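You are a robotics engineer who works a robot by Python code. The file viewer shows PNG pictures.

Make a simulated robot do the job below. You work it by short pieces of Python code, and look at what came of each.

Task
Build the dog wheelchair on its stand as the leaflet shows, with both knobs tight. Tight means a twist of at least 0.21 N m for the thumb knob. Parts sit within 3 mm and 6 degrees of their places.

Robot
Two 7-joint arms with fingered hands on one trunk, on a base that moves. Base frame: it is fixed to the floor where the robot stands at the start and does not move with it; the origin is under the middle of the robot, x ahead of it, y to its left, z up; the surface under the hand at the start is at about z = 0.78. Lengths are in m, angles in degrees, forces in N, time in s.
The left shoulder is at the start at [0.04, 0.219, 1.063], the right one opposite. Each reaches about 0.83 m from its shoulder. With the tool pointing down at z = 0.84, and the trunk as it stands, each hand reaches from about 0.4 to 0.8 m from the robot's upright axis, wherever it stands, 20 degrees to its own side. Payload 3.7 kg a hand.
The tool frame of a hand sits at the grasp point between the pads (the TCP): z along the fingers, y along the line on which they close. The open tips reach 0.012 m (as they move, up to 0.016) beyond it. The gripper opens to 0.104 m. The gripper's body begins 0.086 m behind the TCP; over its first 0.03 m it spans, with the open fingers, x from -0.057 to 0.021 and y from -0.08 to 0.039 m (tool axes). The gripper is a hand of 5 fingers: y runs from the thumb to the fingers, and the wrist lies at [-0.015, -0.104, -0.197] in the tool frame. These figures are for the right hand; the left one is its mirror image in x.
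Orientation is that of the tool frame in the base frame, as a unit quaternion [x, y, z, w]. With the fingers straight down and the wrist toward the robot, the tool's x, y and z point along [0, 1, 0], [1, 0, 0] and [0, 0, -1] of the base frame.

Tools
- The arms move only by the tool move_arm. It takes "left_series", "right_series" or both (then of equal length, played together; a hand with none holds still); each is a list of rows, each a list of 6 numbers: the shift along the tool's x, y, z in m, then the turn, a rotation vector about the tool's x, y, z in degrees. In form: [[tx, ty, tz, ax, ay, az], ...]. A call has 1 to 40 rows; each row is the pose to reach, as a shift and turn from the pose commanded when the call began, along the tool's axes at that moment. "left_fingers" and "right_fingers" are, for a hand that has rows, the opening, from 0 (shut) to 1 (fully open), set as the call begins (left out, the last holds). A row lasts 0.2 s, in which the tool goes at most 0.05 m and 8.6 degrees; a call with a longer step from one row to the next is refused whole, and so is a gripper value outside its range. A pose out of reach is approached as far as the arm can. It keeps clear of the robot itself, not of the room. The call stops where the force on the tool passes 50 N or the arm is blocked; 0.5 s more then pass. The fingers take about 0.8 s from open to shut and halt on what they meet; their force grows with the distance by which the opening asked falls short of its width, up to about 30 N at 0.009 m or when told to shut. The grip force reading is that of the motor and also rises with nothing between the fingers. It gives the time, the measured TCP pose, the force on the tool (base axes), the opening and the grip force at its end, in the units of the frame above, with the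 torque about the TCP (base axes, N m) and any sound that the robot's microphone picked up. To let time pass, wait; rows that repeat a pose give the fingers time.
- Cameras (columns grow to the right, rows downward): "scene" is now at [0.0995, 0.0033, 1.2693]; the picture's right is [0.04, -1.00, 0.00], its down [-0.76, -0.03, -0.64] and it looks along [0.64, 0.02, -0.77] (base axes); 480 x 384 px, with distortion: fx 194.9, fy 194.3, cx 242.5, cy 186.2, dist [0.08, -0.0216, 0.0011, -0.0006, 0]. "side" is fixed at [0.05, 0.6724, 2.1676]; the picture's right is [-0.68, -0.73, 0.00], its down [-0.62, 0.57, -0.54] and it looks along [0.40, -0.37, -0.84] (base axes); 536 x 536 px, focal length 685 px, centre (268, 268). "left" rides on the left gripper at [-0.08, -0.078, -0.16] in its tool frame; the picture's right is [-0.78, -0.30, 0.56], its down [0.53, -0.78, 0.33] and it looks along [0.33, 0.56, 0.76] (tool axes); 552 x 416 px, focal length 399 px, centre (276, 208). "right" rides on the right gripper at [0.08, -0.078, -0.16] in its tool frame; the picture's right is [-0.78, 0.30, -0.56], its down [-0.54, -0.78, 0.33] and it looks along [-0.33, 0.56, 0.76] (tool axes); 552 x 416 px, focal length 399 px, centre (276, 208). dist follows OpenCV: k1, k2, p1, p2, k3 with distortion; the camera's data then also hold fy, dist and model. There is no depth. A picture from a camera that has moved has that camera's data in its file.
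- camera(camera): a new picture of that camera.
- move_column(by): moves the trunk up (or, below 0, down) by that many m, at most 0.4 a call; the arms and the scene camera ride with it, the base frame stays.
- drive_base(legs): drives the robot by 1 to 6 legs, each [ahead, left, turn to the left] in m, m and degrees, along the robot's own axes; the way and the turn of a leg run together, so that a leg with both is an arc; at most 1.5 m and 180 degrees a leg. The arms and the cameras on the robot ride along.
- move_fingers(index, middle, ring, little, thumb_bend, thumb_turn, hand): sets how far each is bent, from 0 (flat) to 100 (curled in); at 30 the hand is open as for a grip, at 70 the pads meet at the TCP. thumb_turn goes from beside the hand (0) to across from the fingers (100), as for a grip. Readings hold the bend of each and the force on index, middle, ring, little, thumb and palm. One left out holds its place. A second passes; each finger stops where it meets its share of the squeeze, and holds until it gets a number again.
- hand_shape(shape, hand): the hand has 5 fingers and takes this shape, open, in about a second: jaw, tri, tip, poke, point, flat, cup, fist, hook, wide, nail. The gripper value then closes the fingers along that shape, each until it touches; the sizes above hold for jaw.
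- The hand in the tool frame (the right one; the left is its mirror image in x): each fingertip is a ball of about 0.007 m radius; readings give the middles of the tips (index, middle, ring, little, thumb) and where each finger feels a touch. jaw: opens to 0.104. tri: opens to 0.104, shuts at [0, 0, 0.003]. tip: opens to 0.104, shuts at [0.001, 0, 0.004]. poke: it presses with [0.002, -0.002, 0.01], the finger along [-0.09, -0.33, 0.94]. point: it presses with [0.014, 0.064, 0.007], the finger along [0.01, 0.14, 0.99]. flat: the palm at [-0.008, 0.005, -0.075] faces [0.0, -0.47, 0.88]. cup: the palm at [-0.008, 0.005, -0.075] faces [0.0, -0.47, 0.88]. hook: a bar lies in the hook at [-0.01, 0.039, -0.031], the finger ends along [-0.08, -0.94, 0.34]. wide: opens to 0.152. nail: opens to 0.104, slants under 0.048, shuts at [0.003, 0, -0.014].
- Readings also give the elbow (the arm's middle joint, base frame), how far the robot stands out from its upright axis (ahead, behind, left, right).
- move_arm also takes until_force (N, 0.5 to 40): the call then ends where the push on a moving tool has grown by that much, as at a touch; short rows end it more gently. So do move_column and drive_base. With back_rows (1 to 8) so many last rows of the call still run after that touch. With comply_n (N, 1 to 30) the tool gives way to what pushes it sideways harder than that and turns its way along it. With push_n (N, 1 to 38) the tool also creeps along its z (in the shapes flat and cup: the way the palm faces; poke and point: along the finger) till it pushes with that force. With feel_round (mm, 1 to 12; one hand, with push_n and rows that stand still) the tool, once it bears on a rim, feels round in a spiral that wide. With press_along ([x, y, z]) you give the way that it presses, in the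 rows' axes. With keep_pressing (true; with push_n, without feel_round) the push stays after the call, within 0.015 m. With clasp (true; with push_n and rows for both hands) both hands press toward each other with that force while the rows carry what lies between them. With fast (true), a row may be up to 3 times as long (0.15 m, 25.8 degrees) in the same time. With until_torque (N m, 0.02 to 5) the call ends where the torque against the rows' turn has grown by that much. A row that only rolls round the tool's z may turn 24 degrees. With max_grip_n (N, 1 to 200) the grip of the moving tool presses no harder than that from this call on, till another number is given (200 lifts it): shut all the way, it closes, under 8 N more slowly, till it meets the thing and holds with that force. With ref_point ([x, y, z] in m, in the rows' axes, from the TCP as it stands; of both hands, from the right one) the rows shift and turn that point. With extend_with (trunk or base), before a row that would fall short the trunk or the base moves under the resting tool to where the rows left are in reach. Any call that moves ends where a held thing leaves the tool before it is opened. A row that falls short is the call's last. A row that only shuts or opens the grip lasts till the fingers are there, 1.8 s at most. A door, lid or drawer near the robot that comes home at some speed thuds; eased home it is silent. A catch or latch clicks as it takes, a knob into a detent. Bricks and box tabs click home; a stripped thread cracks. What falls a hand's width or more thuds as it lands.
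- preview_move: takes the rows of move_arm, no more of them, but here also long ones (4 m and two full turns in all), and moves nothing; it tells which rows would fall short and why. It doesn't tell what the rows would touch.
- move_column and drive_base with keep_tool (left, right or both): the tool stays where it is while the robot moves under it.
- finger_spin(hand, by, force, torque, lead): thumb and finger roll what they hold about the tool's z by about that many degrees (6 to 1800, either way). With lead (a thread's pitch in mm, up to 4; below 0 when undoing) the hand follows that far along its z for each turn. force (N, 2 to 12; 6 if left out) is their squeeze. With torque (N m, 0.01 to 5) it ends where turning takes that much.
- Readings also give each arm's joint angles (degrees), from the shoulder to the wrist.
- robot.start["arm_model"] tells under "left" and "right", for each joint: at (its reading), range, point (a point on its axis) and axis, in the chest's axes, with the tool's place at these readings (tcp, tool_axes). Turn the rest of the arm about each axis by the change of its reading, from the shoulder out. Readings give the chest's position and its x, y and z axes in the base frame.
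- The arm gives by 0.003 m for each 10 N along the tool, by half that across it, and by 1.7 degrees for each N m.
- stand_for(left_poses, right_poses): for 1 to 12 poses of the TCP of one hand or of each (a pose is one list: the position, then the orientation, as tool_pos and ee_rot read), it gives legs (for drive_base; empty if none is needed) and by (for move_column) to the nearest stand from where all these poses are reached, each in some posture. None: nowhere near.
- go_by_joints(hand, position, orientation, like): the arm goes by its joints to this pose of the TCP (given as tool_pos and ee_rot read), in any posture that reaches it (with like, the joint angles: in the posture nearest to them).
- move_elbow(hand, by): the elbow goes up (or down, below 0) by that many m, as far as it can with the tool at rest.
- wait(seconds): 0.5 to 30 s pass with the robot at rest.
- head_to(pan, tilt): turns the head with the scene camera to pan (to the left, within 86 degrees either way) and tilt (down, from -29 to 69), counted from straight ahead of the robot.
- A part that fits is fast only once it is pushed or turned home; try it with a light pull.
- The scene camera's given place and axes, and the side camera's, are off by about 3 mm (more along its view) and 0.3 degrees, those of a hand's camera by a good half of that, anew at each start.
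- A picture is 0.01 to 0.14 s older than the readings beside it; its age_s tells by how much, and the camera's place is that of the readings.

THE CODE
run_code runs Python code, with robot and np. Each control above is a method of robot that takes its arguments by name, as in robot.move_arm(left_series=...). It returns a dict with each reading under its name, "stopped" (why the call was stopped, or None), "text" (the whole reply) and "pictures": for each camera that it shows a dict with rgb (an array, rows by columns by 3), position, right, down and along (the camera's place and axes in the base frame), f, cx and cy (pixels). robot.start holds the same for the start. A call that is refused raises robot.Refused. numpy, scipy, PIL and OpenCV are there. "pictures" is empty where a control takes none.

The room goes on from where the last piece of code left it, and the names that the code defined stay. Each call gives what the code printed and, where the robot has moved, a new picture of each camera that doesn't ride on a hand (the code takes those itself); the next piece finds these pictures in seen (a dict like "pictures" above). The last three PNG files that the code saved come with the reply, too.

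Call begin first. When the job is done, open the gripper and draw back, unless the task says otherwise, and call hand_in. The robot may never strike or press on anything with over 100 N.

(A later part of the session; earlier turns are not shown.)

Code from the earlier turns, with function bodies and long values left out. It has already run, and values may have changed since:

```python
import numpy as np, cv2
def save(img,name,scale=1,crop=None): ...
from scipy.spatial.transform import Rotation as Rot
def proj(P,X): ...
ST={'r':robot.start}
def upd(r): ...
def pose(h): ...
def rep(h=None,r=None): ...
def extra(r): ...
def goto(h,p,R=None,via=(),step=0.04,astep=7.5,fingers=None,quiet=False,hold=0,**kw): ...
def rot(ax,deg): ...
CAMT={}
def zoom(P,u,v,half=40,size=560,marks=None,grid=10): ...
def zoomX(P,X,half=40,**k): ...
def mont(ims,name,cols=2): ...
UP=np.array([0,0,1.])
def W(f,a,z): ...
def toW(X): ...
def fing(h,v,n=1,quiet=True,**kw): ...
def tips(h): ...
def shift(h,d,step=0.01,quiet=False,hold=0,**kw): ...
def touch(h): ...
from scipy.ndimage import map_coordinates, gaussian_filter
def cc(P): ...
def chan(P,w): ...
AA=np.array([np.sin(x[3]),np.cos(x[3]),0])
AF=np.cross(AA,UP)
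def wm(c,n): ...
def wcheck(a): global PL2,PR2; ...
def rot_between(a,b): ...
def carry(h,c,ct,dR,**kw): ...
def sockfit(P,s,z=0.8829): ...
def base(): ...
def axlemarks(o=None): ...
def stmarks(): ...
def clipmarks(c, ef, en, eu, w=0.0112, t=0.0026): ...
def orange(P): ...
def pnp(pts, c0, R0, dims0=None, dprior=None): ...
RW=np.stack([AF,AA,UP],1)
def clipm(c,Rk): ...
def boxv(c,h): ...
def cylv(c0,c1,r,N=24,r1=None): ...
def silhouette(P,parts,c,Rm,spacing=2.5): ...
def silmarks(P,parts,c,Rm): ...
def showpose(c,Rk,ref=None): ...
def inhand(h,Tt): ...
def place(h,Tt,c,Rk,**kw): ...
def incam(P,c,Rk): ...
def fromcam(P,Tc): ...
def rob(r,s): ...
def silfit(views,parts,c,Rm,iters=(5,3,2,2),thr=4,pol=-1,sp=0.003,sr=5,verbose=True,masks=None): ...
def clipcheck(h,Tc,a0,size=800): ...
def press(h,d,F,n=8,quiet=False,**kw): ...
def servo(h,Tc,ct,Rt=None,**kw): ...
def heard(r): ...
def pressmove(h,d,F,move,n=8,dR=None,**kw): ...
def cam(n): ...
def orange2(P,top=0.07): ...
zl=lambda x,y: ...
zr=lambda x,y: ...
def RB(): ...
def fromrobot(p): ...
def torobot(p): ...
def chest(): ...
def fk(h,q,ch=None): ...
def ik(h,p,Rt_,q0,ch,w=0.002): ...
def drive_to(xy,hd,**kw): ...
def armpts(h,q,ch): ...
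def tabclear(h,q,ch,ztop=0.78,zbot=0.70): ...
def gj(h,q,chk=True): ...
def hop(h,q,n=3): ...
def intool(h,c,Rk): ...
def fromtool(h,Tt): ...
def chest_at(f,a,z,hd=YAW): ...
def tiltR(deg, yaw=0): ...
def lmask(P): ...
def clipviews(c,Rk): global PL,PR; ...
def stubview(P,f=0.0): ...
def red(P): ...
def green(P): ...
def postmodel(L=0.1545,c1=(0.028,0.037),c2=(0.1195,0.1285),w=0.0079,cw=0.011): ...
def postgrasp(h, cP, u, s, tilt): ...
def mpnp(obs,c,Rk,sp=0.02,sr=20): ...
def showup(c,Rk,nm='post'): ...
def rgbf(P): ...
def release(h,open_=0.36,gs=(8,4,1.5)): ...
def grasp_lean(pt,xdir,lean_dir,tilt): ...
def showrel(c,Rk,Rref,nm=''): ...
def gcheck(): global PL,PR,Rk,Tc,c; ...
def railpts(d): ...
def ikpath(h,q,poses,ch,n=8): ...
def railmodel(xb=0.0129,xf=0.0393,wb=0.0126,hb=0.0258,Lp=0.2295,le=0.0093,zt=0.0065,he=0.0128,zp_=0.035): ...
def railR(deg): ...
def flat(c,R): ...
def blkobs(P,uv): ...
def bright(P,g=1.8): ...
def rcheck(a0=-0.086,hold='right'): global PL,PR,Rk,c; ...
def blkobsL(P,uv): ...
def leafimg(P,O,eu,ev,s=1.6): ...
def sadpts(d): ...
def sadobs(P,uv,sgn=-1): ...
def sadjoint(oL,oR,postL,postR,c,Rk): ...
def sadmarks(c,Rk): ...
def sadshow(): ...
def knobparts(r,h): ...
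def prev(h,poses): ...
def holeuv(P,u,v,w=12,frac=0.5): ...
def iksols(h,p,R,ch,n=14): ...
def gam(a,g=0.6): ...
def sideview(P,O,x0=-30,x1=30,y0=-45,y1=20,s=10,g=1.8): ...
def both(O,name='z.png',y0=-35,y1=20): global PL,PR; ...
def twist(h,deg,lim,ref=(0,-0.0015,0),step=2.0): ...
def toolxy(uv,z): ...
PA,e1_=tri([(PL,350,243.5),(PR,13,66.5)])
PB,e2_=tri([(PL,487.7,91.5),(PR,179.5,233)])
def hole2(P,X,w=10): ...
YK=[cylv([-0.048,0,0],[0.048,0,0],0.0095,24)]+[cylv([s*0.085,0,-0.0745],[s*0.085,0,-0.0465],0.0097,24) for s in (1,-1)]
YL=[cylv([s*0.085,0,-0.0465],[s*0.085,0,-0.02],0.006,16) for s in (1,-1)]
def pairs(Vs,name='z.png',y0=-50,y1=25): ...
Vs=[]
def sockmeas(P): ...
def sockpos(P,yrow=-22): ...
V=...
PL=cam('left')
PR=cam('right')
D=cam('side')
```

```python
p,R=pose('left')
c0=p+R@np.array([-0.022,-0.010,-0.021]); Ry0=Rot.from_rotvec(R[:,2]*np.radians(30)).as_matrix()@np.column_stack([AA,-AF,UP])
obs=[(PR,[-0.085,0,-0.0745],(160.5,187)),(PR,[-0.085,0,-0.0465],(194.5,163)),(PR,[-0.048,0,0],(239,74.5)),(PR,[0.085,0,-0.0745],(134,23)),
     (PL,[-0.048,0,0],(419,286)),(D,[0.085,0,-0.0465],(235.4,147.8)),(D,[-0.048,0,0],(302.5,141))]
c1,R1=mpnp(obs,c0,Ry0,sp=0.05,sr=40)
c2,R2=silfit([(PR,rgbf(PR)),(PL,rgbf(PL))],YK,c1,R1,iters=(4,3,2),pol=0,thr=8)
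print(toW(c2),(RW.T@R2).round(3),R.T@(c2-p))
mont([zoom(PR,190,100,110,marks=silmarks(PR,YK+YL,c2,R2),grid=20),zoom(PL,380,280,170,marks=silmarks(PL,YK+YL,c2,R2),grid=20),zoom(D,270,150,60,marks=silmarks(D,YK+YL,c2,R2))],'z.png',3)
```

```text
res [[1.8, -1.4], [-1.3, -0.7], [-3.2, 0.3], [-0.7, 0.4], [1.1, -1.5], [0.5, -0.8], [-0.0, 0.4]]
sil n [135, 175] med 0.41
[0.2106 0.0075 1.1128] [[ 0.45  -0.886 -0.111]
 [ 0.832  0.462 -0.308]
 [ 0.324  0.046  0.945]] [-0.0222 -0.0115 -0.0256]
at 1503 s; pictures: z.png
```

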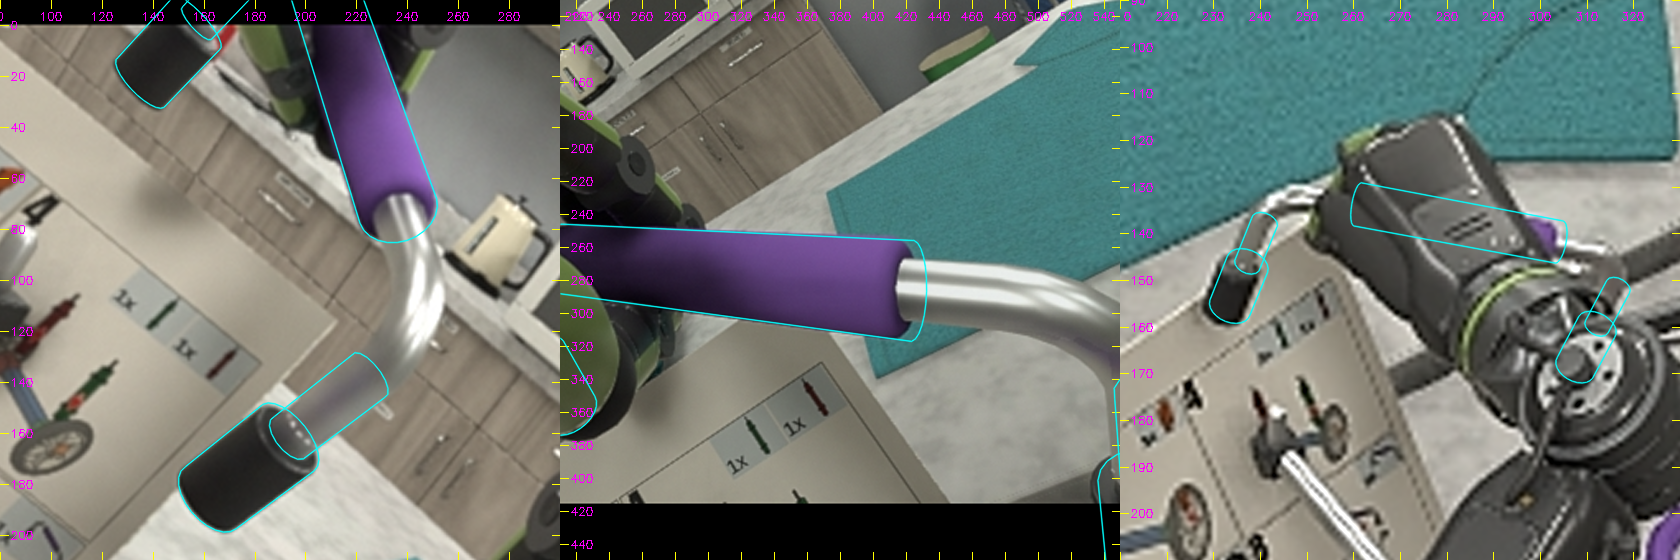

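```python
YT=(R.T@(c2-p),R.T@R2)
r=shift('left',UP*0.04,step=0.008); 
def inhand(P=None,verbose=False):
    P=P or cam('left'); p,R=pose('left'); c,Rm=p+R@YT[0],R@YT[1]
    c_,R_=silfit([(P,rgbf(P))],YK[:1],c,Rm,iters=(6,3,2),pol=0,thr=8,sp=0.002,sr=3,verbose=False)
    return (R.T@(c_-c)*1000).round(1).tolist(),np.degrees(R.T@Rot.from_matrix(R_@Rm.T).as_rotvec()).round(1).tolist()
for i in range(5):
    r=upd(robot.wait(seconds=0.7)); print(inhand(),r['left_finger forces'],r['left_finger_gap'])
    if min(r['left_finger forces'][0],r['left_finger forces'][4])<5: break
RYT=rot(AA,1.0)@rot('z',0.3)@np.column_stack([AA,-AF,UP]); CYT=W(0.235,0.0048,1.068)
Rh=RYT@YT[1].T; ph=CYT-Rh@YT[0]
print((RW.T@Rh).round(2),toW(ph),'cam',toW(ph+Rh@CAMT['left'][0]),'wr',toW(ph+Rh@[0.015,-0.104,-0.197]))
print(ikpath('left',np.array(ST['r']['left_joint angles']),[(ph+UP*0.07,Rh),(ph,Rh)],chest(),n=15)); print(prev('left',[(ph+UP*0.07,Rh),(ph,Rh)])[:200])
```

```text
left pos [ 0.7892 -0.0138  1.1405] q [0.727, 0.599, 0.206, 0.263] F [0.5, 0.1, -0.9] M [-0.01, 0.0, -0.01] gap 0.0001 grip 30.0 ff [15.5, 0.1, 0.8, 0.1, 13.6, 0.2] J [66.8, 22.3, -57.0, 102.6, 4.4, -77.8, 59.4]
>> left joints allow a turn about the tool's z of: [210.0, -90.0]
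([-0.9, 0.9, -0.3], [0.9, -2.1, -3.1]) [15.2, 0.0, 0.8, 0.0, 13.6, 0.0] 0.0001
([-0.1, 0.2, -0.2], [0.4, -1.1, -3.6]) [20.3, 0.0, 0.5, 0.0, 17.1, 0.0] 0.0001
([0.6, -0.9, -0.4], [1.5, -1.5, 2.9]) [12.2, 2.3, 1.4, 0.0, 12.9, 0.0] 0.0001
([-0.2, -0.6, -0.7], [1.2, -1.6, 1.7]) [10.2, 3.6, 1.0, 0.1, 12.7, 0.0] 0.0001
([-1.3, -0.7, -1.0], [0.6, -1.0, 0.8]) [12.5, 2.3, 1.5, 0.0, 13.0, 0.0] 0.0001
[[-0.45  0.67  0.59]
 [ 0.83  0.55  0.02]
 [-0.32  0.5  -0.8 ]] [0.2479 0.03   1.0461] cam [ 0.1369 -0.0815  1.161 ] wr [ 0.0547 -0.0178  1.1474]
[([65.0, 8.0, -54.0, 90.0, -11.0, -97.0, 82.0], np.float64(0.0), [-0.07, 0.21, 1.09]), ([58.0, 9.0, -58.0, 88.0, -15.0, -92.0, 88.0], np.float64(0.0), [-0.09, 0.22, 1.05])]
every row is in reach
left fingertips at the last pose, as now bent (base frame): [[0.811, -0.02, 1.047], [0.808, -0.004, 1.042], [0.755, 0.013, 1.088], [0.747, 0.023, 1.087], [0.799, -0.006, 1.044]]
at 1508 s; pictures: scene, side
```

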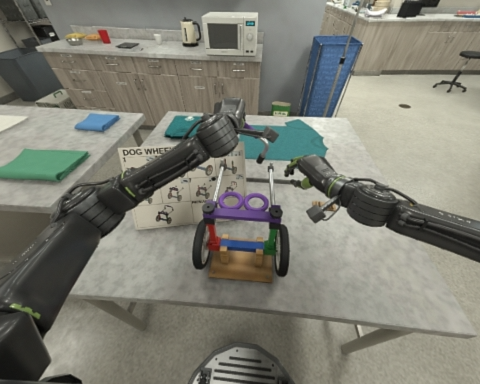

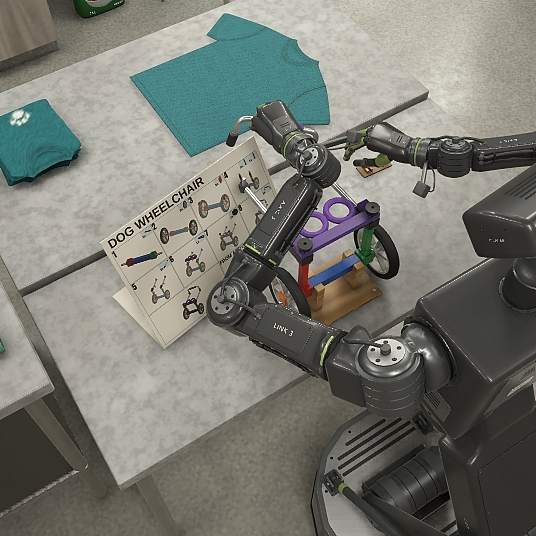

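```python
RY0=np.column_stack([AA,-AF,UP]); Rh=RY0@YT[1].T
def hp(c): return c-Rh@YT[0]
YS=W(-0.03,0.31,0.8545)
path=[(hp(W(0.17,0.05,1.17)),Rh),(hp(W(0.05,0.28,1.15)),Rh),(hp(W(0.0,0.31,1.0)),Rh),(hp(YS),Rh)]
q=np.array(ST['r']['left_joint angles'])
print(ikpath('left',q,path,chest(),n=12)); print(prev('left',path)[:300])
ch2=chest_at(-0.50,-0.03,1.20,base()[2]); print(ikpath('left',q,[(hp(W(0.07,0.05,1.17)),Rh)]+path[1:],ch2,n=12))
```

```text
[([63.0, 17.0, -51.0, 110.0, -7.0, -108.0, 78.0], np.float64(0.0), [-0.08, 0.26, 1.08]), ([26.0, 68.0, -14.0, 142.0, 19.0, -89.0, 84.0], np.float64(0.0), [-0.29, 0.48, 1.11]), ([5.0, 89.0, -43.0, 140.0, -17.0, -72.0, 128.0], np.float64(0.0), [-0.34, 0.5, 1.2]), ([-4.0, 72.0, -53.0, 122.0, -43.0, -70.0, 138.0], np.float64(0.0), [-0.36, 0.48, 1.1])]
every row is in reach
left fingertips at the last pose, as now bent (base frame): [[0.604, 0.327, 0.835], [0.601, 0.343, 0.829], [0.547, 0.36, 0.875], [0.539, 0.371, 0.874], [0.592, 0.341, 0.832]]
[([65.0, 16.0, -51.0, 109.0, -7.0, -109.0, 78.0], np.float64(0.0), [-0.18, 0.26, 1.08]), ([45.0, 53.0, -28.0, 121.0, 14.0, -85.0, 74.0], np.float64(0.0), [-0.31, 0.44, 1.08]), ([12.0, 64.0, -26.0, 124.0, -4.0, -66.0, 96.0], np.float64(0.0), [-0.41, 0.47, 1.06]), ([-2.0, 54.0, -31.0, 111.0, -31.0, -54.0, 112.0], np.float64(0.0), [-0.45, 0.44, 1.01])]
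at 1508 s; pictures: scene, side
```

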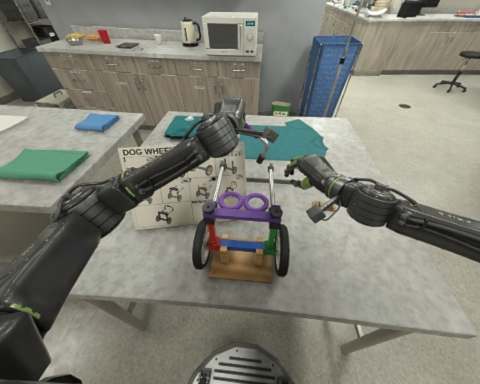

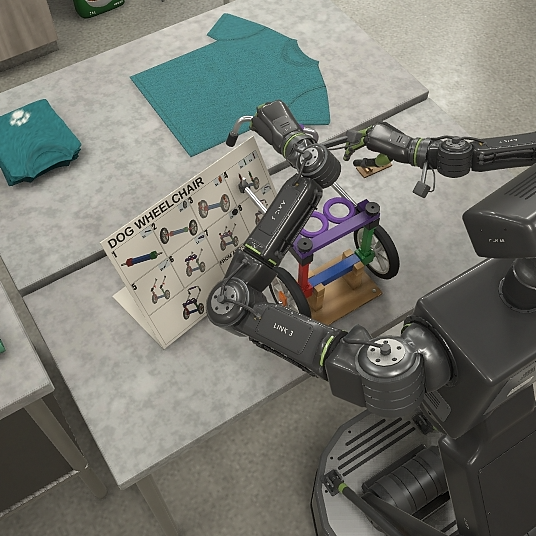

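```python
r=goto('right',W(0.16,-0.27,1.10),tiltR(25,35),step=0.03,quiet=True); extra(r)
r=shift('left',UP*0.025,step=0.012,quiet=True)
drive_to(W(-0.50,-0.03,0)[:2],base()[2]); print(inhand(),ST['r']['left_finger forces'])
RY0=rot('z',-20)@np.column_stack([AA,-AF,UP]); Rh=RY0@YT[1].T
p,R=pose('left')
path=[(hp(W(0.05,0.29,1.15)),Rh),(hp(W(-0.02,0.31,1.0)),Rh),(hp(YS+UP*0.03),Rh)]
t=prev('left',path); print(t[:200])
assert t.startswith('every')
r=goto('left',*path[-1],via=path[:-1],step=0.03,astep=5); print(inhand()); touch('left')
PL=cam('left'); S=cam('scene'); D=cam('side'); p,R=pose('left')
mont([zoomX(P,YS+UP*0.0,60,marks=silmarks(P,YK+YL,p+R@YT[0],R@YT[1])) for P in (S,D)],'z.png'); save(PL,'r.png',scale=1.5)
```

```text
>> right joints allow a turn about the tool's z of: [0.0, 0.0]
base [0.0503, 0.0601, -10.3] [-0.5054 -0.0296  0.    ] [0.66, 0.308, 0.392, 0.578] None
([-1.2, 1.3, -2.5], [1.7, -3.3, -0.5]) [14.3, 1.3, 0.8, 0.0, 15.4, 0.0]
every row is in reach
left fingertips at the last pose, as now bent (base frame): [[0.609, 0.316, 0.864], [0.612, 0.333, 0.859], [0.566, 0.368, 0.903], [0.562, 0.381, 0.902], [0.603, 0.334, 0.861]]
left pos [0.6023 0.3262 0.8618] q [0.65, 0.689, 0.08, 0.31] F [0.7, 0.3, -0.8] M [0.01, -0.01, 0.0] gap 0.0001 grip 29.9 ff [14.5, 0.6, 0.6, 0.0, 15.0, 0.0] J [-5.2, 64.1, -25.7, 108.2, -29.5, -28.9, 113.3]
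>> left joints allow a turn about the tool's z of: [290.0, -150.0]
([-1.5, 0.7, -3.9], [1.8, -4.0, -1.0])
['left_touch: [[-0.0083, 0.0102, -0.0209], [0.0108, 0.0201, -0.0192], [0.0269, 0.0182, -0.0285], -, [0.0026, -0.0061, -0.0223]]'] [[-9.1, 3.3, 3.8], [7.6, 5.6, 5.3], [25.2, -3.9, -64.8], [37.3, -6.3, -69.9], [7.7, 0.5, -1.4]]
at 1518 s; pictures: scene, side, z.png, r.png
```

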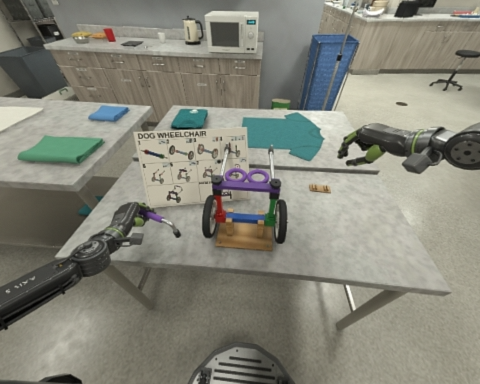

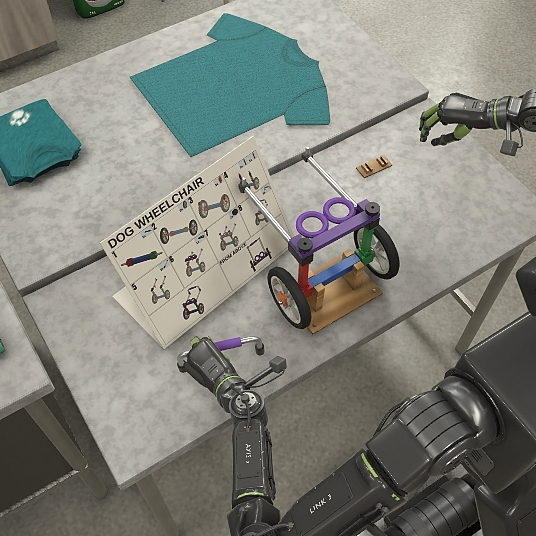

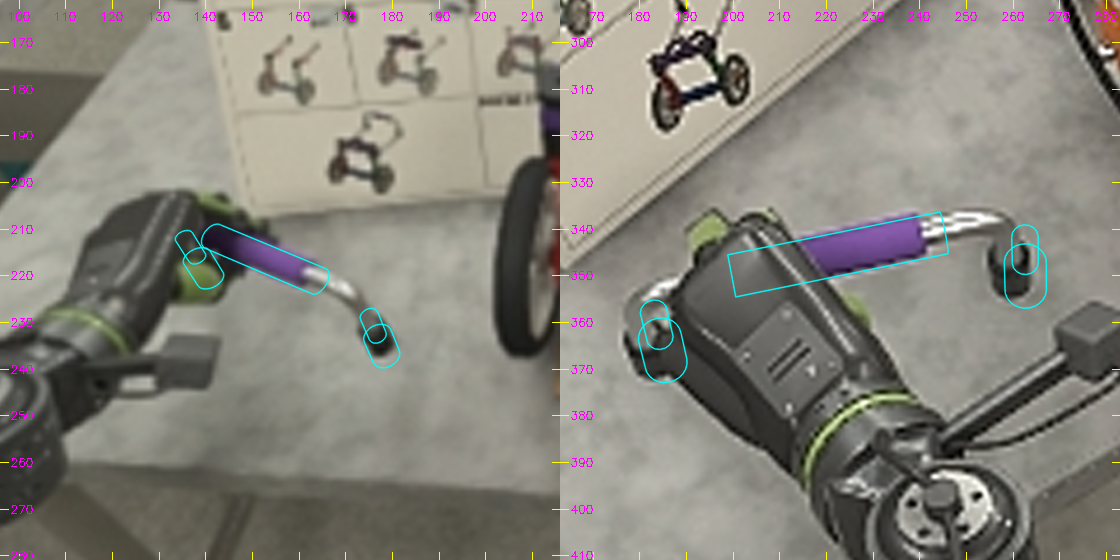

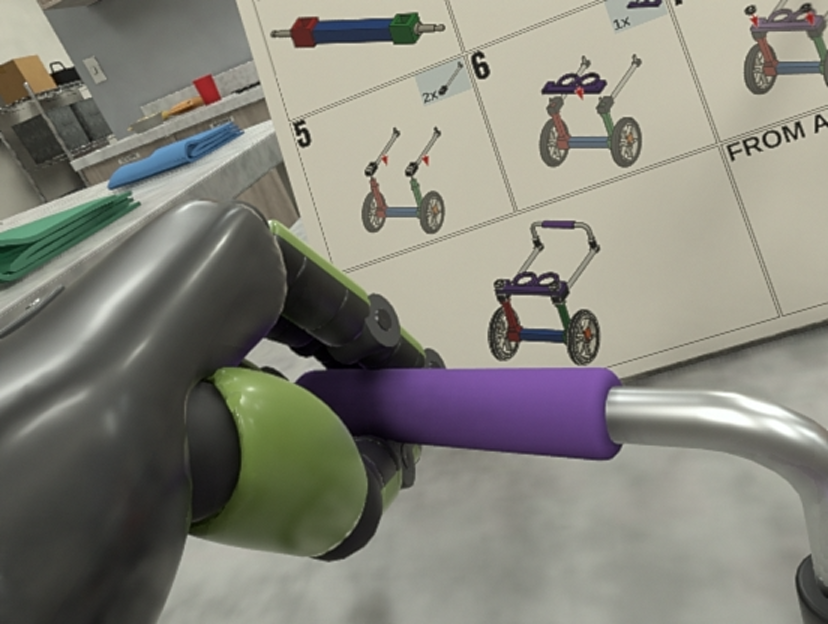

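```python
p,R=pose('left'); c1,R1=p+R@YT[0],R@YT[1]; c1=c1+R1[:,0]*0.006
c2,R2=silfit([(PL,rgbf(PL)),(S,rgbf(S)),(D,rgbf(D))],YK,c1,R1,iters=(6,4,3,2,2),pol=0,thr=8,sp=0.006,sr=8)
print(toW(c2),(RW.T@R2).round(3),R.T@(c2-p))
mont([zoomX(P,YS,60,marks=silmarks(P,YK+YL,c2,R2)) for P in (S,D)]+[zoom(PL,400,300,160,marks=silmarks(PL,YK+YL,c2,R2),grid=20)],'z.png',3)
```

```text
sil n [148, 64, 80] med 0.24
[-0.0298  0.3187  0.888 ] [[ 0.32  -0.946 -0.046]
 [ 0.947  0.318  0.041]
 [-0.024 -0.057  0.998]] [-0.016  -0.0066 -0.0307]
at 1518 s; pictures: z.png
```

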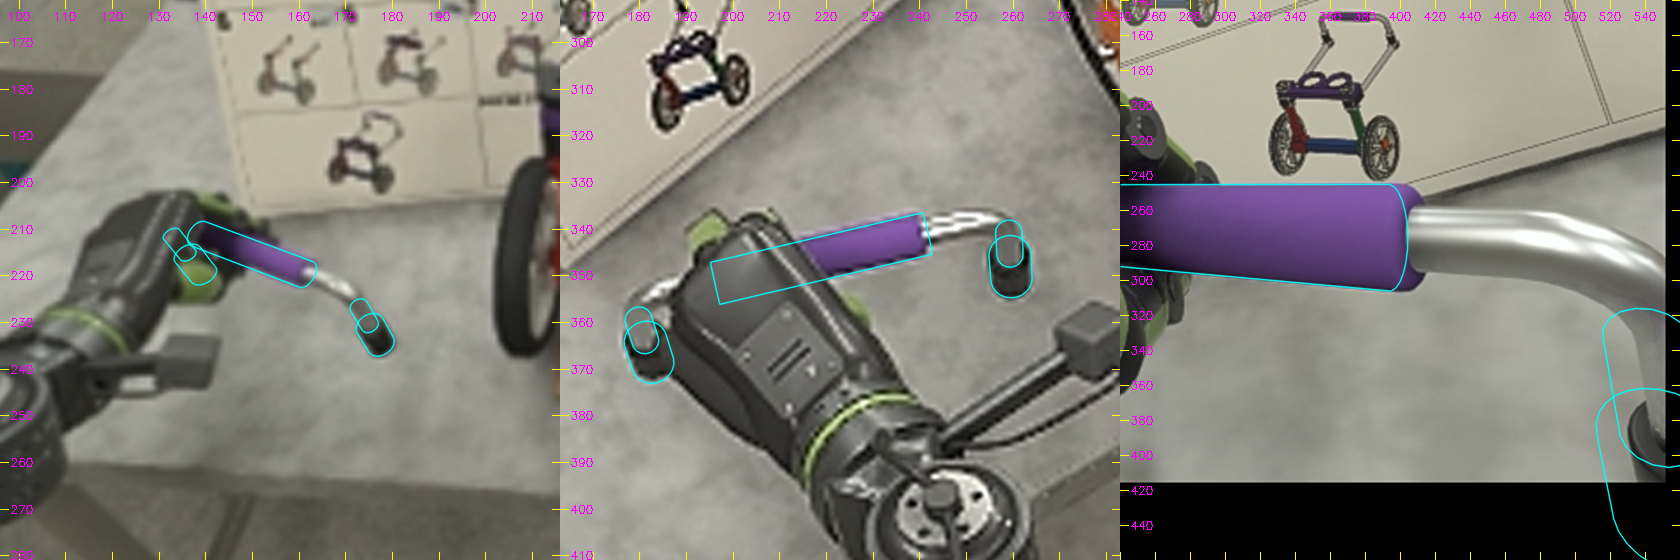

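```python
ax=np.cross(R2[:,2],UP); dR=Rot.from_rotvec(ax*0.8).as_matrix()
r=carry('left',c2,np.r_[c2[:2],0.864],dR,step=0.008,quiet=True)
r=shift('left',-UP*0.016,step=0.002,until_force=2.5); print(toW(pose('left')[0]))
r=press('left',-UP,2.5,n=4)
for g_ in (20,12,6,3,1.5):
    r=fing('left',0,n=2,max_grip_n=g_); print(g_,r['left_force'],r['left_finger forces'],r['left_finger_gap'],heard(r))
PL=cam('left'); S=cam('scene'); D=cam('side')
mont([zoomX(P,YS,60) for P in (S,D)]+[zoom(PL,400,300,160,grid=20)],'z.png',3)
```

```text
left pos [0.6034 0.327  0.8323] q [0.658, 0.691, 0.083, 0.288] F [-0.4, 0.5, 0.2] M [0.05, -0.02, 0.03] gap 0.0001 grip 30.4 ff [15.3, 1.9, 2.6, 0.1, 15.8, 0.0] J [-3.2, 60.9, -28.4, 104.3, -29.7, -28.0, 109.8]
STOPPED stopped in row 5 (left hand): the force on the tool changed by as much as was asked; the commanded pose now lies on the row's line, as far along as the tool got
>> left joints allow a turn about the tool's z of: [290.0, -160.0] | stopped in row 5 (left hand): the force on the tool changed by as much as was asked; the commanded pose now lies on the row's line, as far along as the tool got
[-0.008   0.3306  0.8323]
left pos [0.604  0.3279 0.8326] q [0.657, 0.691, 0.084, 0.288] F [0.1, 0.3, 2.1] M [0.15, -0.04, -0.03] gap 0.0001 grip 29.8 ff [15.6, 2.0, 3.2, 0.0, 15.3, 0.0] J [-3.3, 60.9, -28.2, 104.2, -29.8, -27.8, 109.9]
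>> left joints allow a turn about the tool's z of: [290.0, -160.0]
moved [0.0004 0.001  0.0003]
20 [-0.8, 0.6, 2.4] [12.0, 2.0, 2.5, 0.0, 10.6, 0.0] 0.0001 []
12 [0.4, 0.6, 3.7] [7.4, 9.2, 6.7, 0.0, 9.7, 0.0] 0.0002 []
6 [0.5, -0.4, 2.8] [5.1, 0.4, 3.7, 0.0, 3.7, 0.1] 0.0001 []
3 [-1.6, -0.8, 2.8] [1.9, 2.6, 4.5, 0.0, 1.8, 0.0] 0.0001 []
1.5 [0.3, -0.3, 1.6] [1.5, 3.0, 4.2, 0.0, 1.2, 0.0] 0.0001 []
at 1526 s; pictures: scene, side, z.png
```

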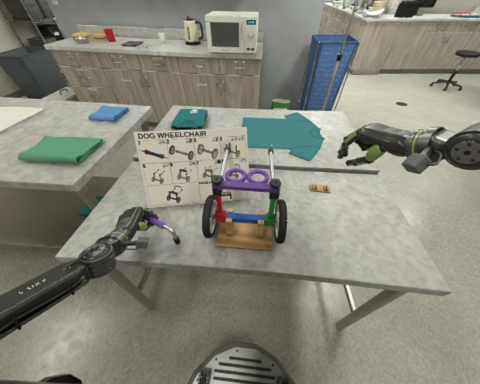

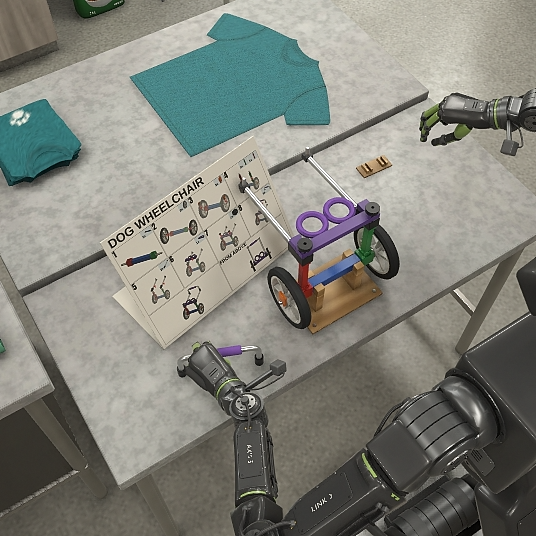

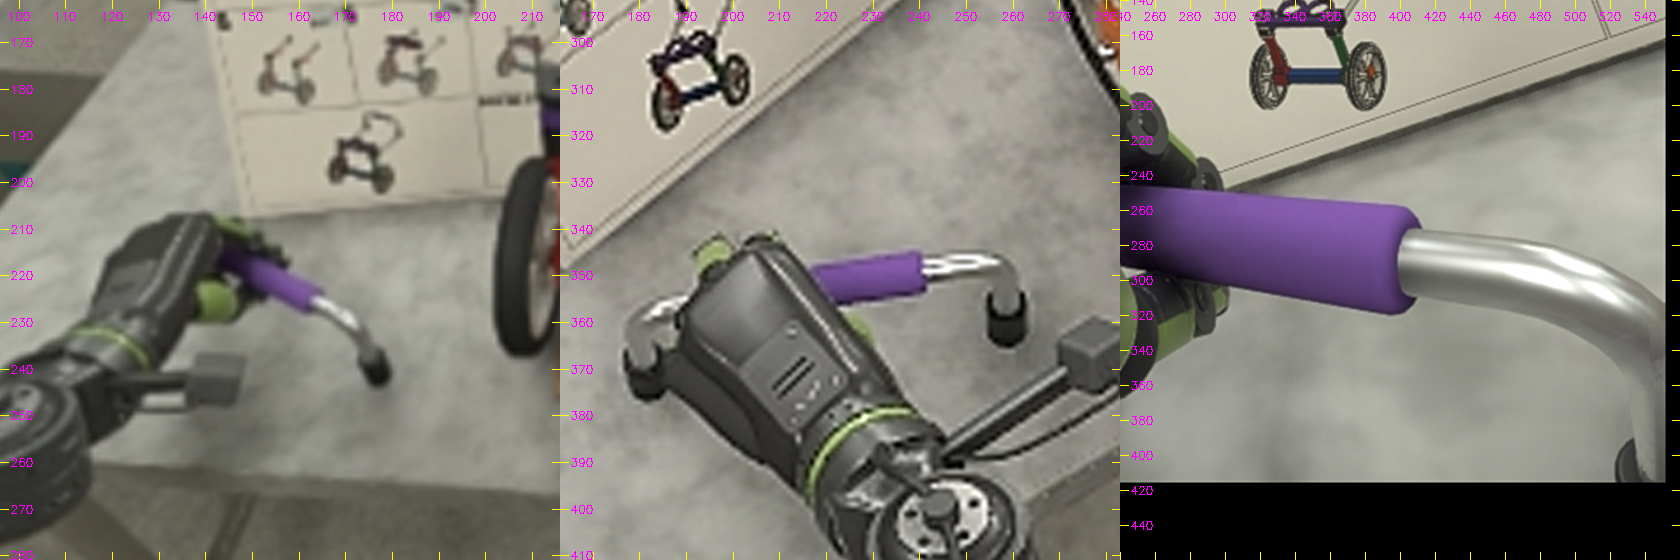

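```python
p,R=pose('left'); ims=[]
for v,dz in ((0.06,0.001),(0.12,0.0015),(0.22,0.0015),(0.45,0.002)):
    r=upd(robot.move_arm(left_series=[[0,0,-dz,0,0,0]]*2,left_fingers=v)); print(v,r['left_force'],r['left_finger forces'],heard(r),r['stopped'])
    ims.append(cam('left')['rgb'])
mont(ims,'z.png')
```

```text
0.06 [-0.2, -0.4, 0.6] [0.1, 0.3, 0.7, 0.0, 0.0, 0.0] [] None
0.12 [-0.4, -1.0, -0.8] [0.0, 0.0, 0.1, 0.0, 0.1, 0.0] [] None
0.22 [1.1, -0.4, 0.0] [0.0, 0.0, 0.1, 0.1, 0.0, 0.1] [] None
0.45 [-0.1, 0.2, -0.5] [0.0, 0.0, 0.0, 0.0, 0.1, 0.0] [] None
at 1529 s; pictures: scene, side, z.png
```

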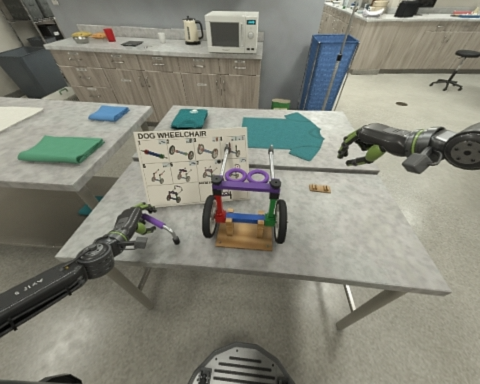

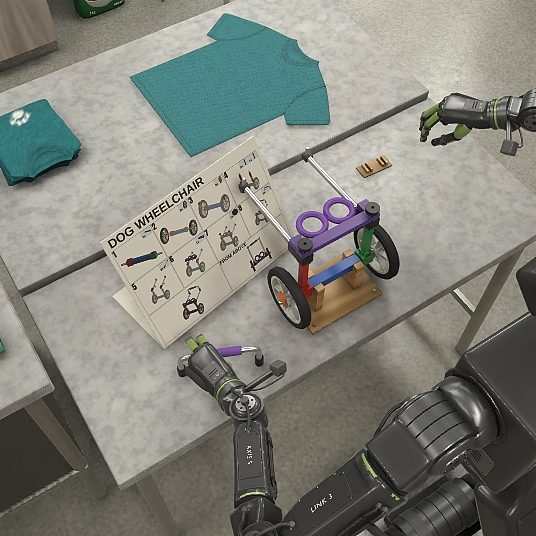

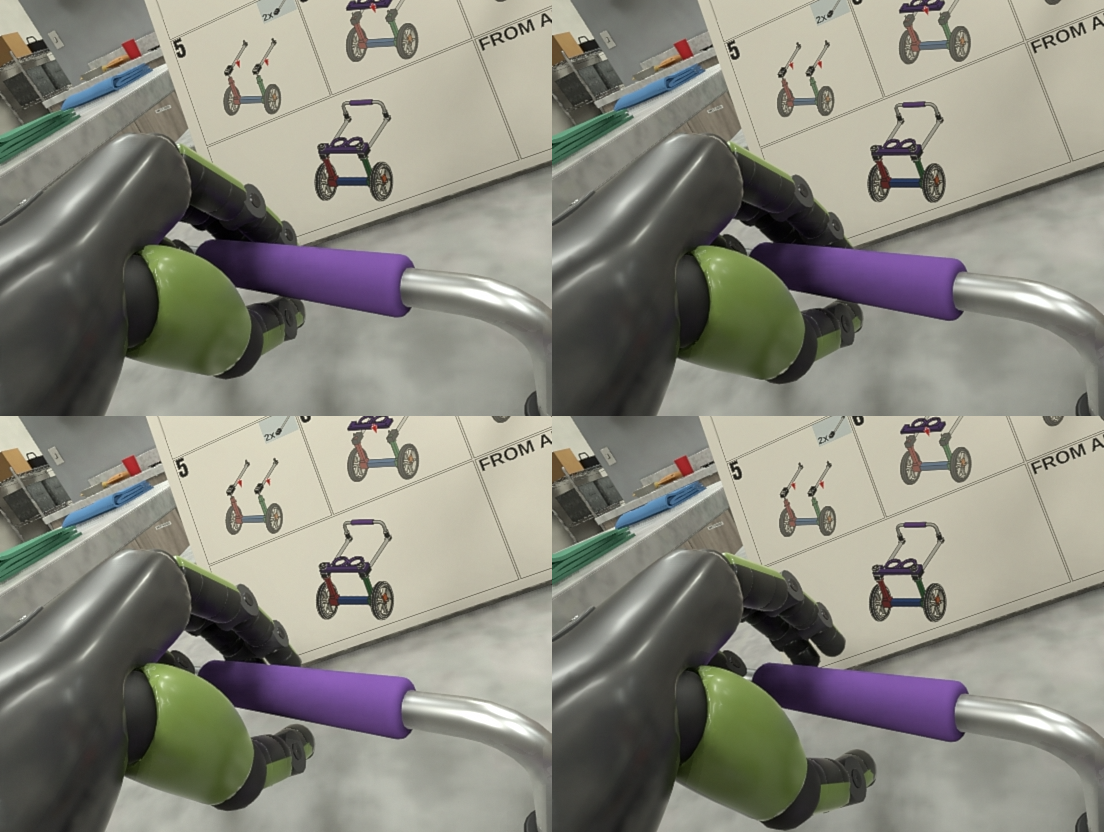

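```python
r=fing('left',0.75,n=2,max_grip_n=200)
p,R=pose('left')
r=goto('left',p-R[:,2]*0.065,R,step=0.01,quiet=True); extra(r)
Rq=tiltR(30,-21)
r=goto('left',YS+AA*0.005-Rq[:,2]*0.075,Rq,step=0.02,astep=5,fingers=0.5,hold=1)
PL=cam('left'); S=cam('scene'); D=cam('side')
def fityoke_table(views,c,yaw):
    R0=rot('z',yaw)@np.column_stack([AA,-AF,UP])
    return silfit(views,YK,c,R0,iters=(8,5,3,2,2),pol=0,thr=8,sp=np.array([0.01,0.01,0.0005]),sr=np.array([0.1,0.1,8]))
c3,R3=fityoke_table([(PL,rgbf(PL)),(S,rgbf(S)),(D,rgbf(D))],W(-0.034,0.318,0.8545),-21)
print(toW(c3),(RW.T@R3).round(3))
mont([zoomX(P,YS,60,marks=silmarks(P,YK+YL,c3,R3)) for P in (S,D)]+[zoom(PL,380,290,170,marks=silmarks(PL,YK+YL,c3,R3),grid=20)],'z.png',3)
```

```text
>> left joints allow a turn about the tool's z of: [290.0, -140.0]
left pos [0.5453 0.3362 0.9187] q [0.842, 0.474, 0.126, 0.223] F [0.1, 0.3, 0.0] M [-0.03, 0.01, 0.0] gap 0.051 grip 0.1 ff [0.0, 0.1, 0.1, 0.1, 0.1, 0.0] J [-25.9, 100.1, -18.9, 115.6, -77.1, -23.0, 160.2]
>> left joints allow a turn about the tool's z of: [10.0, -100.0]
sil n [175, 73, 68] med 0.41
[-0.0303  0.3162  0.8547] [[ 0.407 -0.914 -0.   ]
 [ 0.914  0.407  0.001]
 [-0.001 -0.     1.   ]]
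at 1534 s; pictures: scene, side, z.png
```

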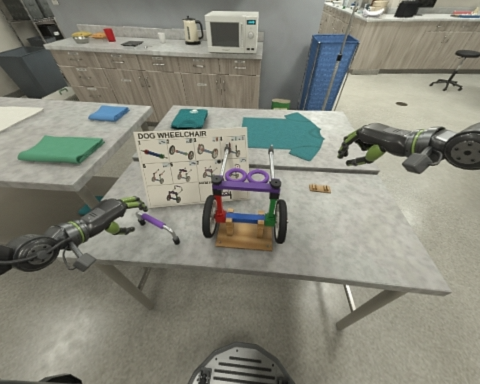

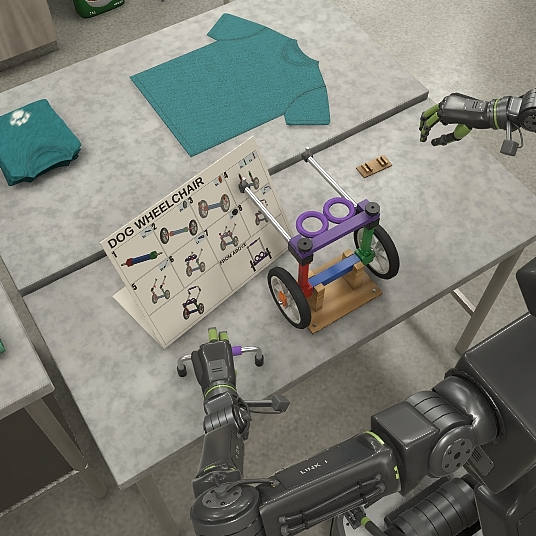

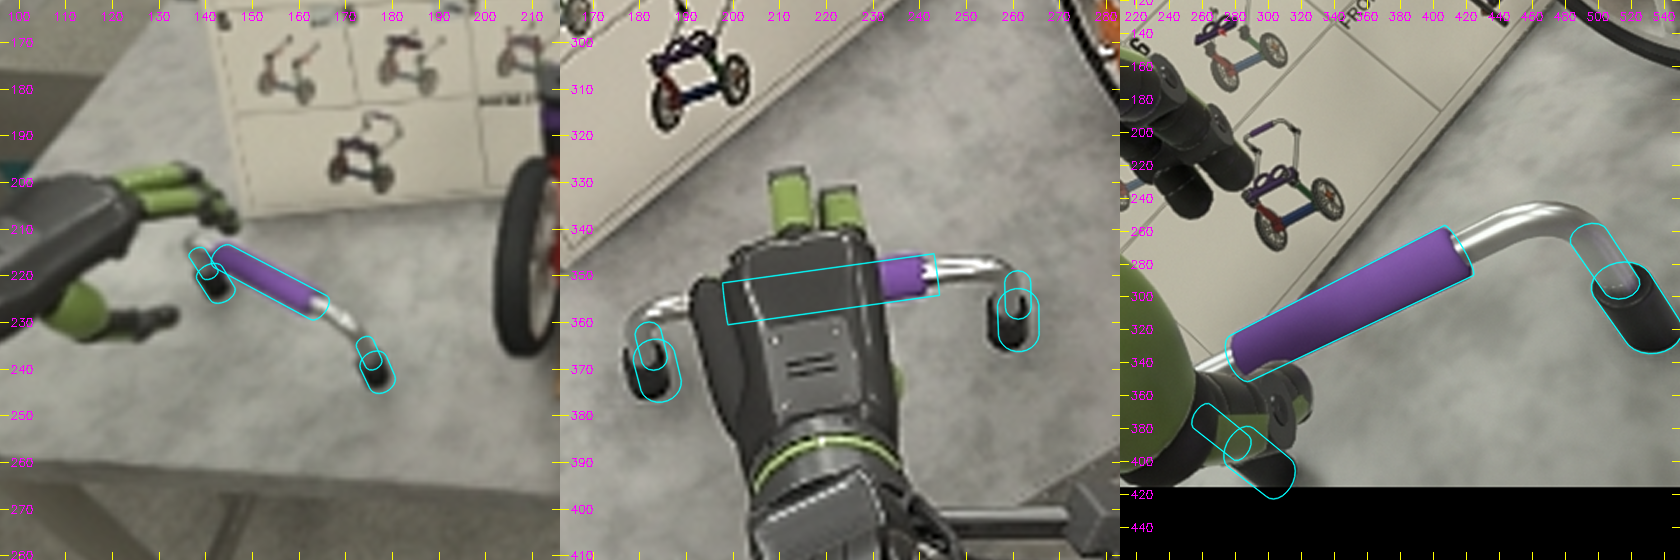

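```python
Rq=tiltR(20,-24)
r=goto('left',c3-Rq[:,2]*0.10,tiltR(5,-24),step=0.02,astep=4)
r=upd(robot.move_elbow(hand='left',by=-0.05)); rep('left'); print(toW(r['left_elbow']))
r=goto('left',c3-Rq[:,2]*0.035,Rq,step=0.015,astep=4,hold=1,fingers=0.42); print(toW(r['left_elbow']))
PL=cam('left')
c3,R3=fityoke_table([(PL,rgbf(PL))],c3,-24); print(toW(c3),(RW.T@R3).round(3))
save(zoom(PL,380,290,170,size=900,marks=silmarks(PL,YK+YL,c3,R3),grid=20),'z.png')
```

```text
left pos [0.5518 0.3344 0.9495] q [0.882, 0.469, 0.023, 0.043] F [0.5, -0.6, -0.5] M [0.0, -0.01, 0.05] gap 0.051 grip 0.2 ff [0.0, 0.0, 0.1, 0.0, 0.1, 0.0] J [-29.7, 122.9, -8.4, 114.3, -46.7, -0.3, 152.7]
>> left joints allow a turn about the tool's z of: [360.0, -160.0]
left pos [0.5528 0.3348 0.949 ] q [0.882, 0.468, 0.023, 0.042] F [-1.0, 0.6, 0.2] M [0.02, 0.04, 0.0] gap 0.051 grip 0.0 ff [0.0, 0.0, 0.1, 0.0, 0.1, 0.0] J [-29.8, 122.9, -8.2, 114.1, -46.7, -0.1, 152.7]
[-0.359   0.4543  1.3473]
left pos [0.5675 0.3244 0.8884] q [0.87, 0.46, 0.083, 0.154] F [0.9, 0.2, 0.2] M [-0.01, -0.02, 0.0] gap 0.0432 grip 0.0 ff [0.0, 0.0, 0.0, 0.0, 0.0, 0.1] J [-59.9, 102.3, 19.3, 109.0, -62.1, -9.6, 147.5]
>> left joints allow a turn about the tool's z of: [0.0, -120.0]
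[-0.3886  0.4956  1.2323]
sil n [195] med 0.4
[-0.0278  0.3169  0.8547] [[ 0.41  -0.912 -0.001]
 [ 0.912  0.41   0.001]
 [-0.001 -0.001  1.   ]]
at 1537 s; pictures: scene, side, z.png
```

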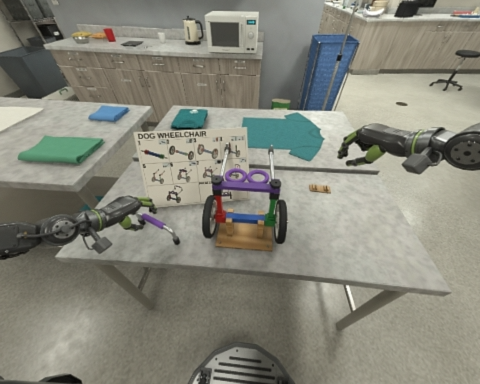

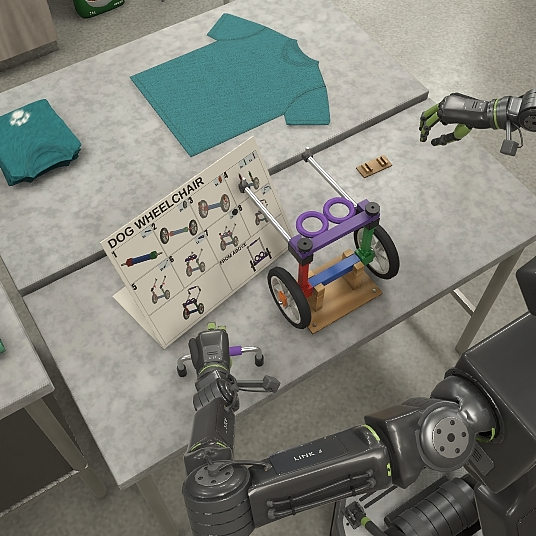

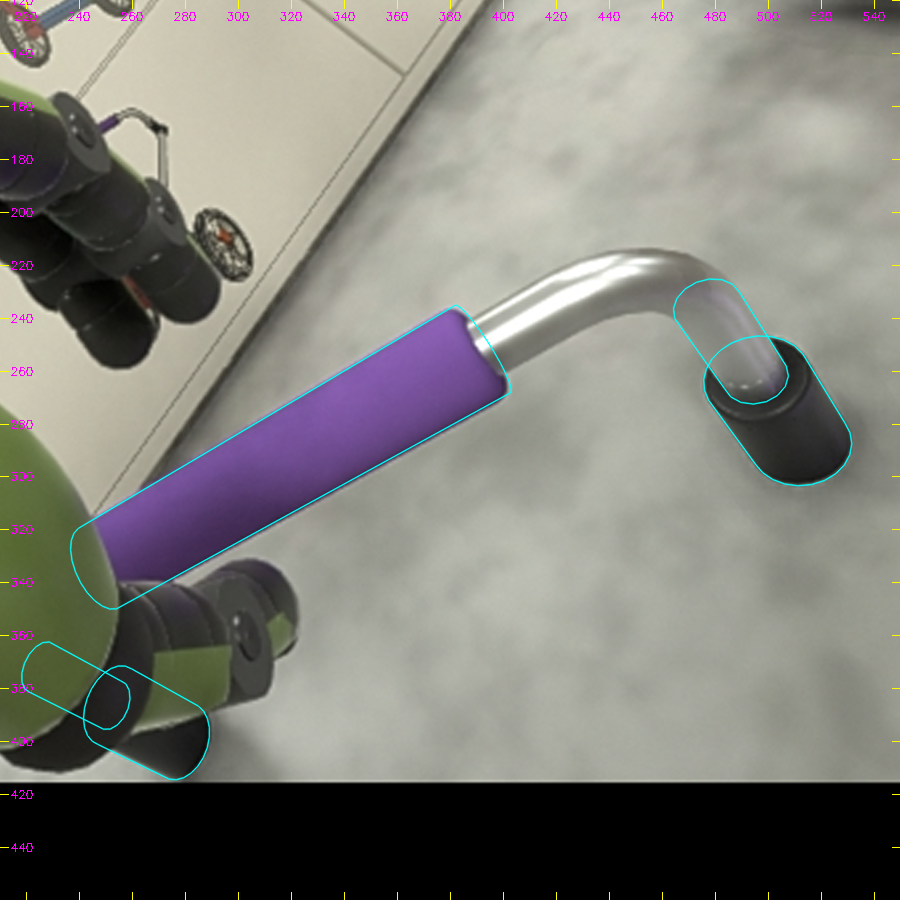

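```python
Rz=tiltR(12,-24); pz=W(-0.06,0.38,1.12)
p,R=pose('left')
r=goto('left',pz,Rz,via=[(p-R[:,2]*0.06,R)],step=0.025,astep=4); print(toW(pose('left')[0]))
sol=iksols('left',pz,Rz,chest()); 
for s in sol[:6]: print(s)
print([s for s in iksols('left',c3,Rq,chest())[:6]])
```

```text
left pos [0.5629 0.3867 1.1174] q [0.879, 0.466, 0.046, 0.094] F [0.1, 0.1, 0.6] M [0.03, -0.01, 0.02] gap 0.0432 grip 0.0 ff [0.0, 0.0, 0.0, 0.0, 0.0, 0.0] J [10.3, 118.1, -19.3, 107.7, -39.2, 30.1, 146.3]
>> left joints allow a turn about the tool's z of: [340.0, -30.0]
[-0.0584  0.3823  1.1174]
(36, [119.0, 94.0, -103.0, 108.0, 101.0, -58.0, -10.0], [-0.46, 0.51, 1.21])
(36, [116.0, 93.0, -100.0, 108.0, 101.0, -58.0, -10.0], [-0.46, 0.51, 1.21])
(36, [115.0, 93.0, -99.0, 108.0, 101.0, -58.0, -10.0], [-0.46, 0.51, 1.21])
(36, [109.0, 93.0, -93.0, 108.0, 102.0, -57.0, -10.0], [-0.46, 0.51, 1.21])
(36, [102.0, 93.0, -87.0, 108.0, 102.0, -57.0, -10.0], [-0.46, 0.51, 1.21])
(36, [99.0, 93.0, -84.0, 108.0, 102.0, -57.0, -10.0], [-0.46, 0.51, 1.21])
[(41, [50.0, 79.0, -85.0, 103.0, 10.0, -4.0, 66.0], [-0.4, 0.5, 1.16]), (41, [41.0, 79.0, -74.0, 103.0, 35.0, -5.0, 40.0], [-0.41, 0.5, 1.15]), (41, [38.0, 78.0, -71.0, 103.0, 39.0, -5.0, 34.0], [-0.41, 0.5, 1.15]), (41, [37.0, 78.0, -70.0, 103.0, 41.0, -5.0, 33.0], [-0.41, 0.5, 1.15]), (41, [32.0, 78.0, -64.0, 103.0, 49.0, -6.0, 24.0], [-0.41, 0.5, 1.15]), (41, [31.0, 78.0, -63.0, 103.0, 50.0, -6.0, 22.0], [-0.41, 0.5, 1.14])]
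at 1540 s; pictures: scene, side
```

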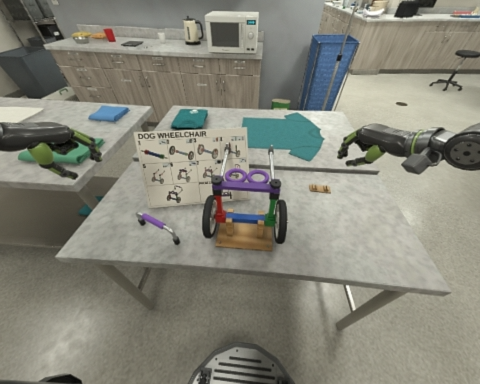

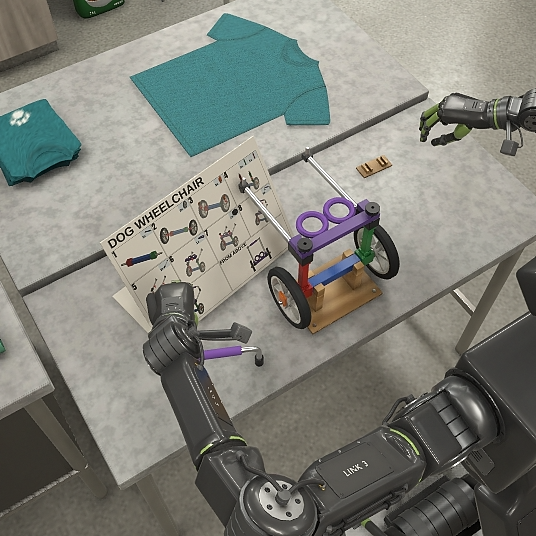

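```python
qz=Rot.from_matrix(Rz).as_quat()
r=upd(robot.go_by_joints(hand='left',position=[float(x) for x in pz],orientation=[float(x) for x in qz],like=[90,92,-75,108,100,-57,-10])); rep('left'); extra(r)
r=upd(robot.move_column(by=-0.09)); extra(r); print(chest()[0])
print(ikpath('left',np.array(ST['r']['left_joint angles']),[(c3-Rq[:,2]*0.08,Rq),(c3,Rq)],chest()))
r=goto('left',c3-Rq[:,2]*0.035,Rq,via=[(c3-Rq[:,2]*0.09,Rq)],step=0.02,astep=4,hold=1)
PL=cam('left')
c3,R3=fityoke_table([(PL,rgbf(PL))],c3,-24); print(toW(c3),(RW.T@R3).round(3))
save(zoom(PL,380,290,170,size=700,marks=silmarks(PL,YK+YL,c3,R3),grid=20),'z.png')
```

```text
left pos [0.5624 0.3858 1.1185] q [0.879, 0.466, 0.049, 0.09] F [-0.5, 0.9, -1.5] M [-0.03, -0.02, 0.01] gap 0.0432 grip 0.0 ff [0.1, 0.0, 0.0, 0.0, 0.0, 0.0] J [66.9, 94.3, -51.7, 108.1, 104.3, -55.6, -10.2]
[0.0527 0.0605 1.1135]
[([60.0, 96.0, -69.0, 119.0, 89.0, -24.0, -1.0], np.float64(0.0), [-0.47, 0.51, 1.13]), ([54.0, 87.0, -74.0, 112.0, 72.0, -15.0, 10.0], np.float64(0.0), [-0.43, 0.51, 1.1])]
left pos [0.5702 0.3214 0.8884] q [0.87, 0.462, 0.08, 0.154] F [-0.1, 0.9, -0.2] M [0.0, 0.01, 0.01] gap 0.0432 grip 0.0 ff [0.1, 0.0, 0.0, 0.0, 0.1, 0.0] J [55.0, 91.4, -70.6, 116.4, 78.2, -18.9, 6.4]
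>> left joints allow a turn about the tool's z of: [0.0, 0.0]
sil n [185] med 0.4
[-0.0272  0.3161  0.856 ] [[ 0.408 -0.913  0.   ]
 [ 0.913  0.408 -0.   ]
 [ 0.     0.     1.   ]]
at 1549 s; pictures: scene, side, z.png
```

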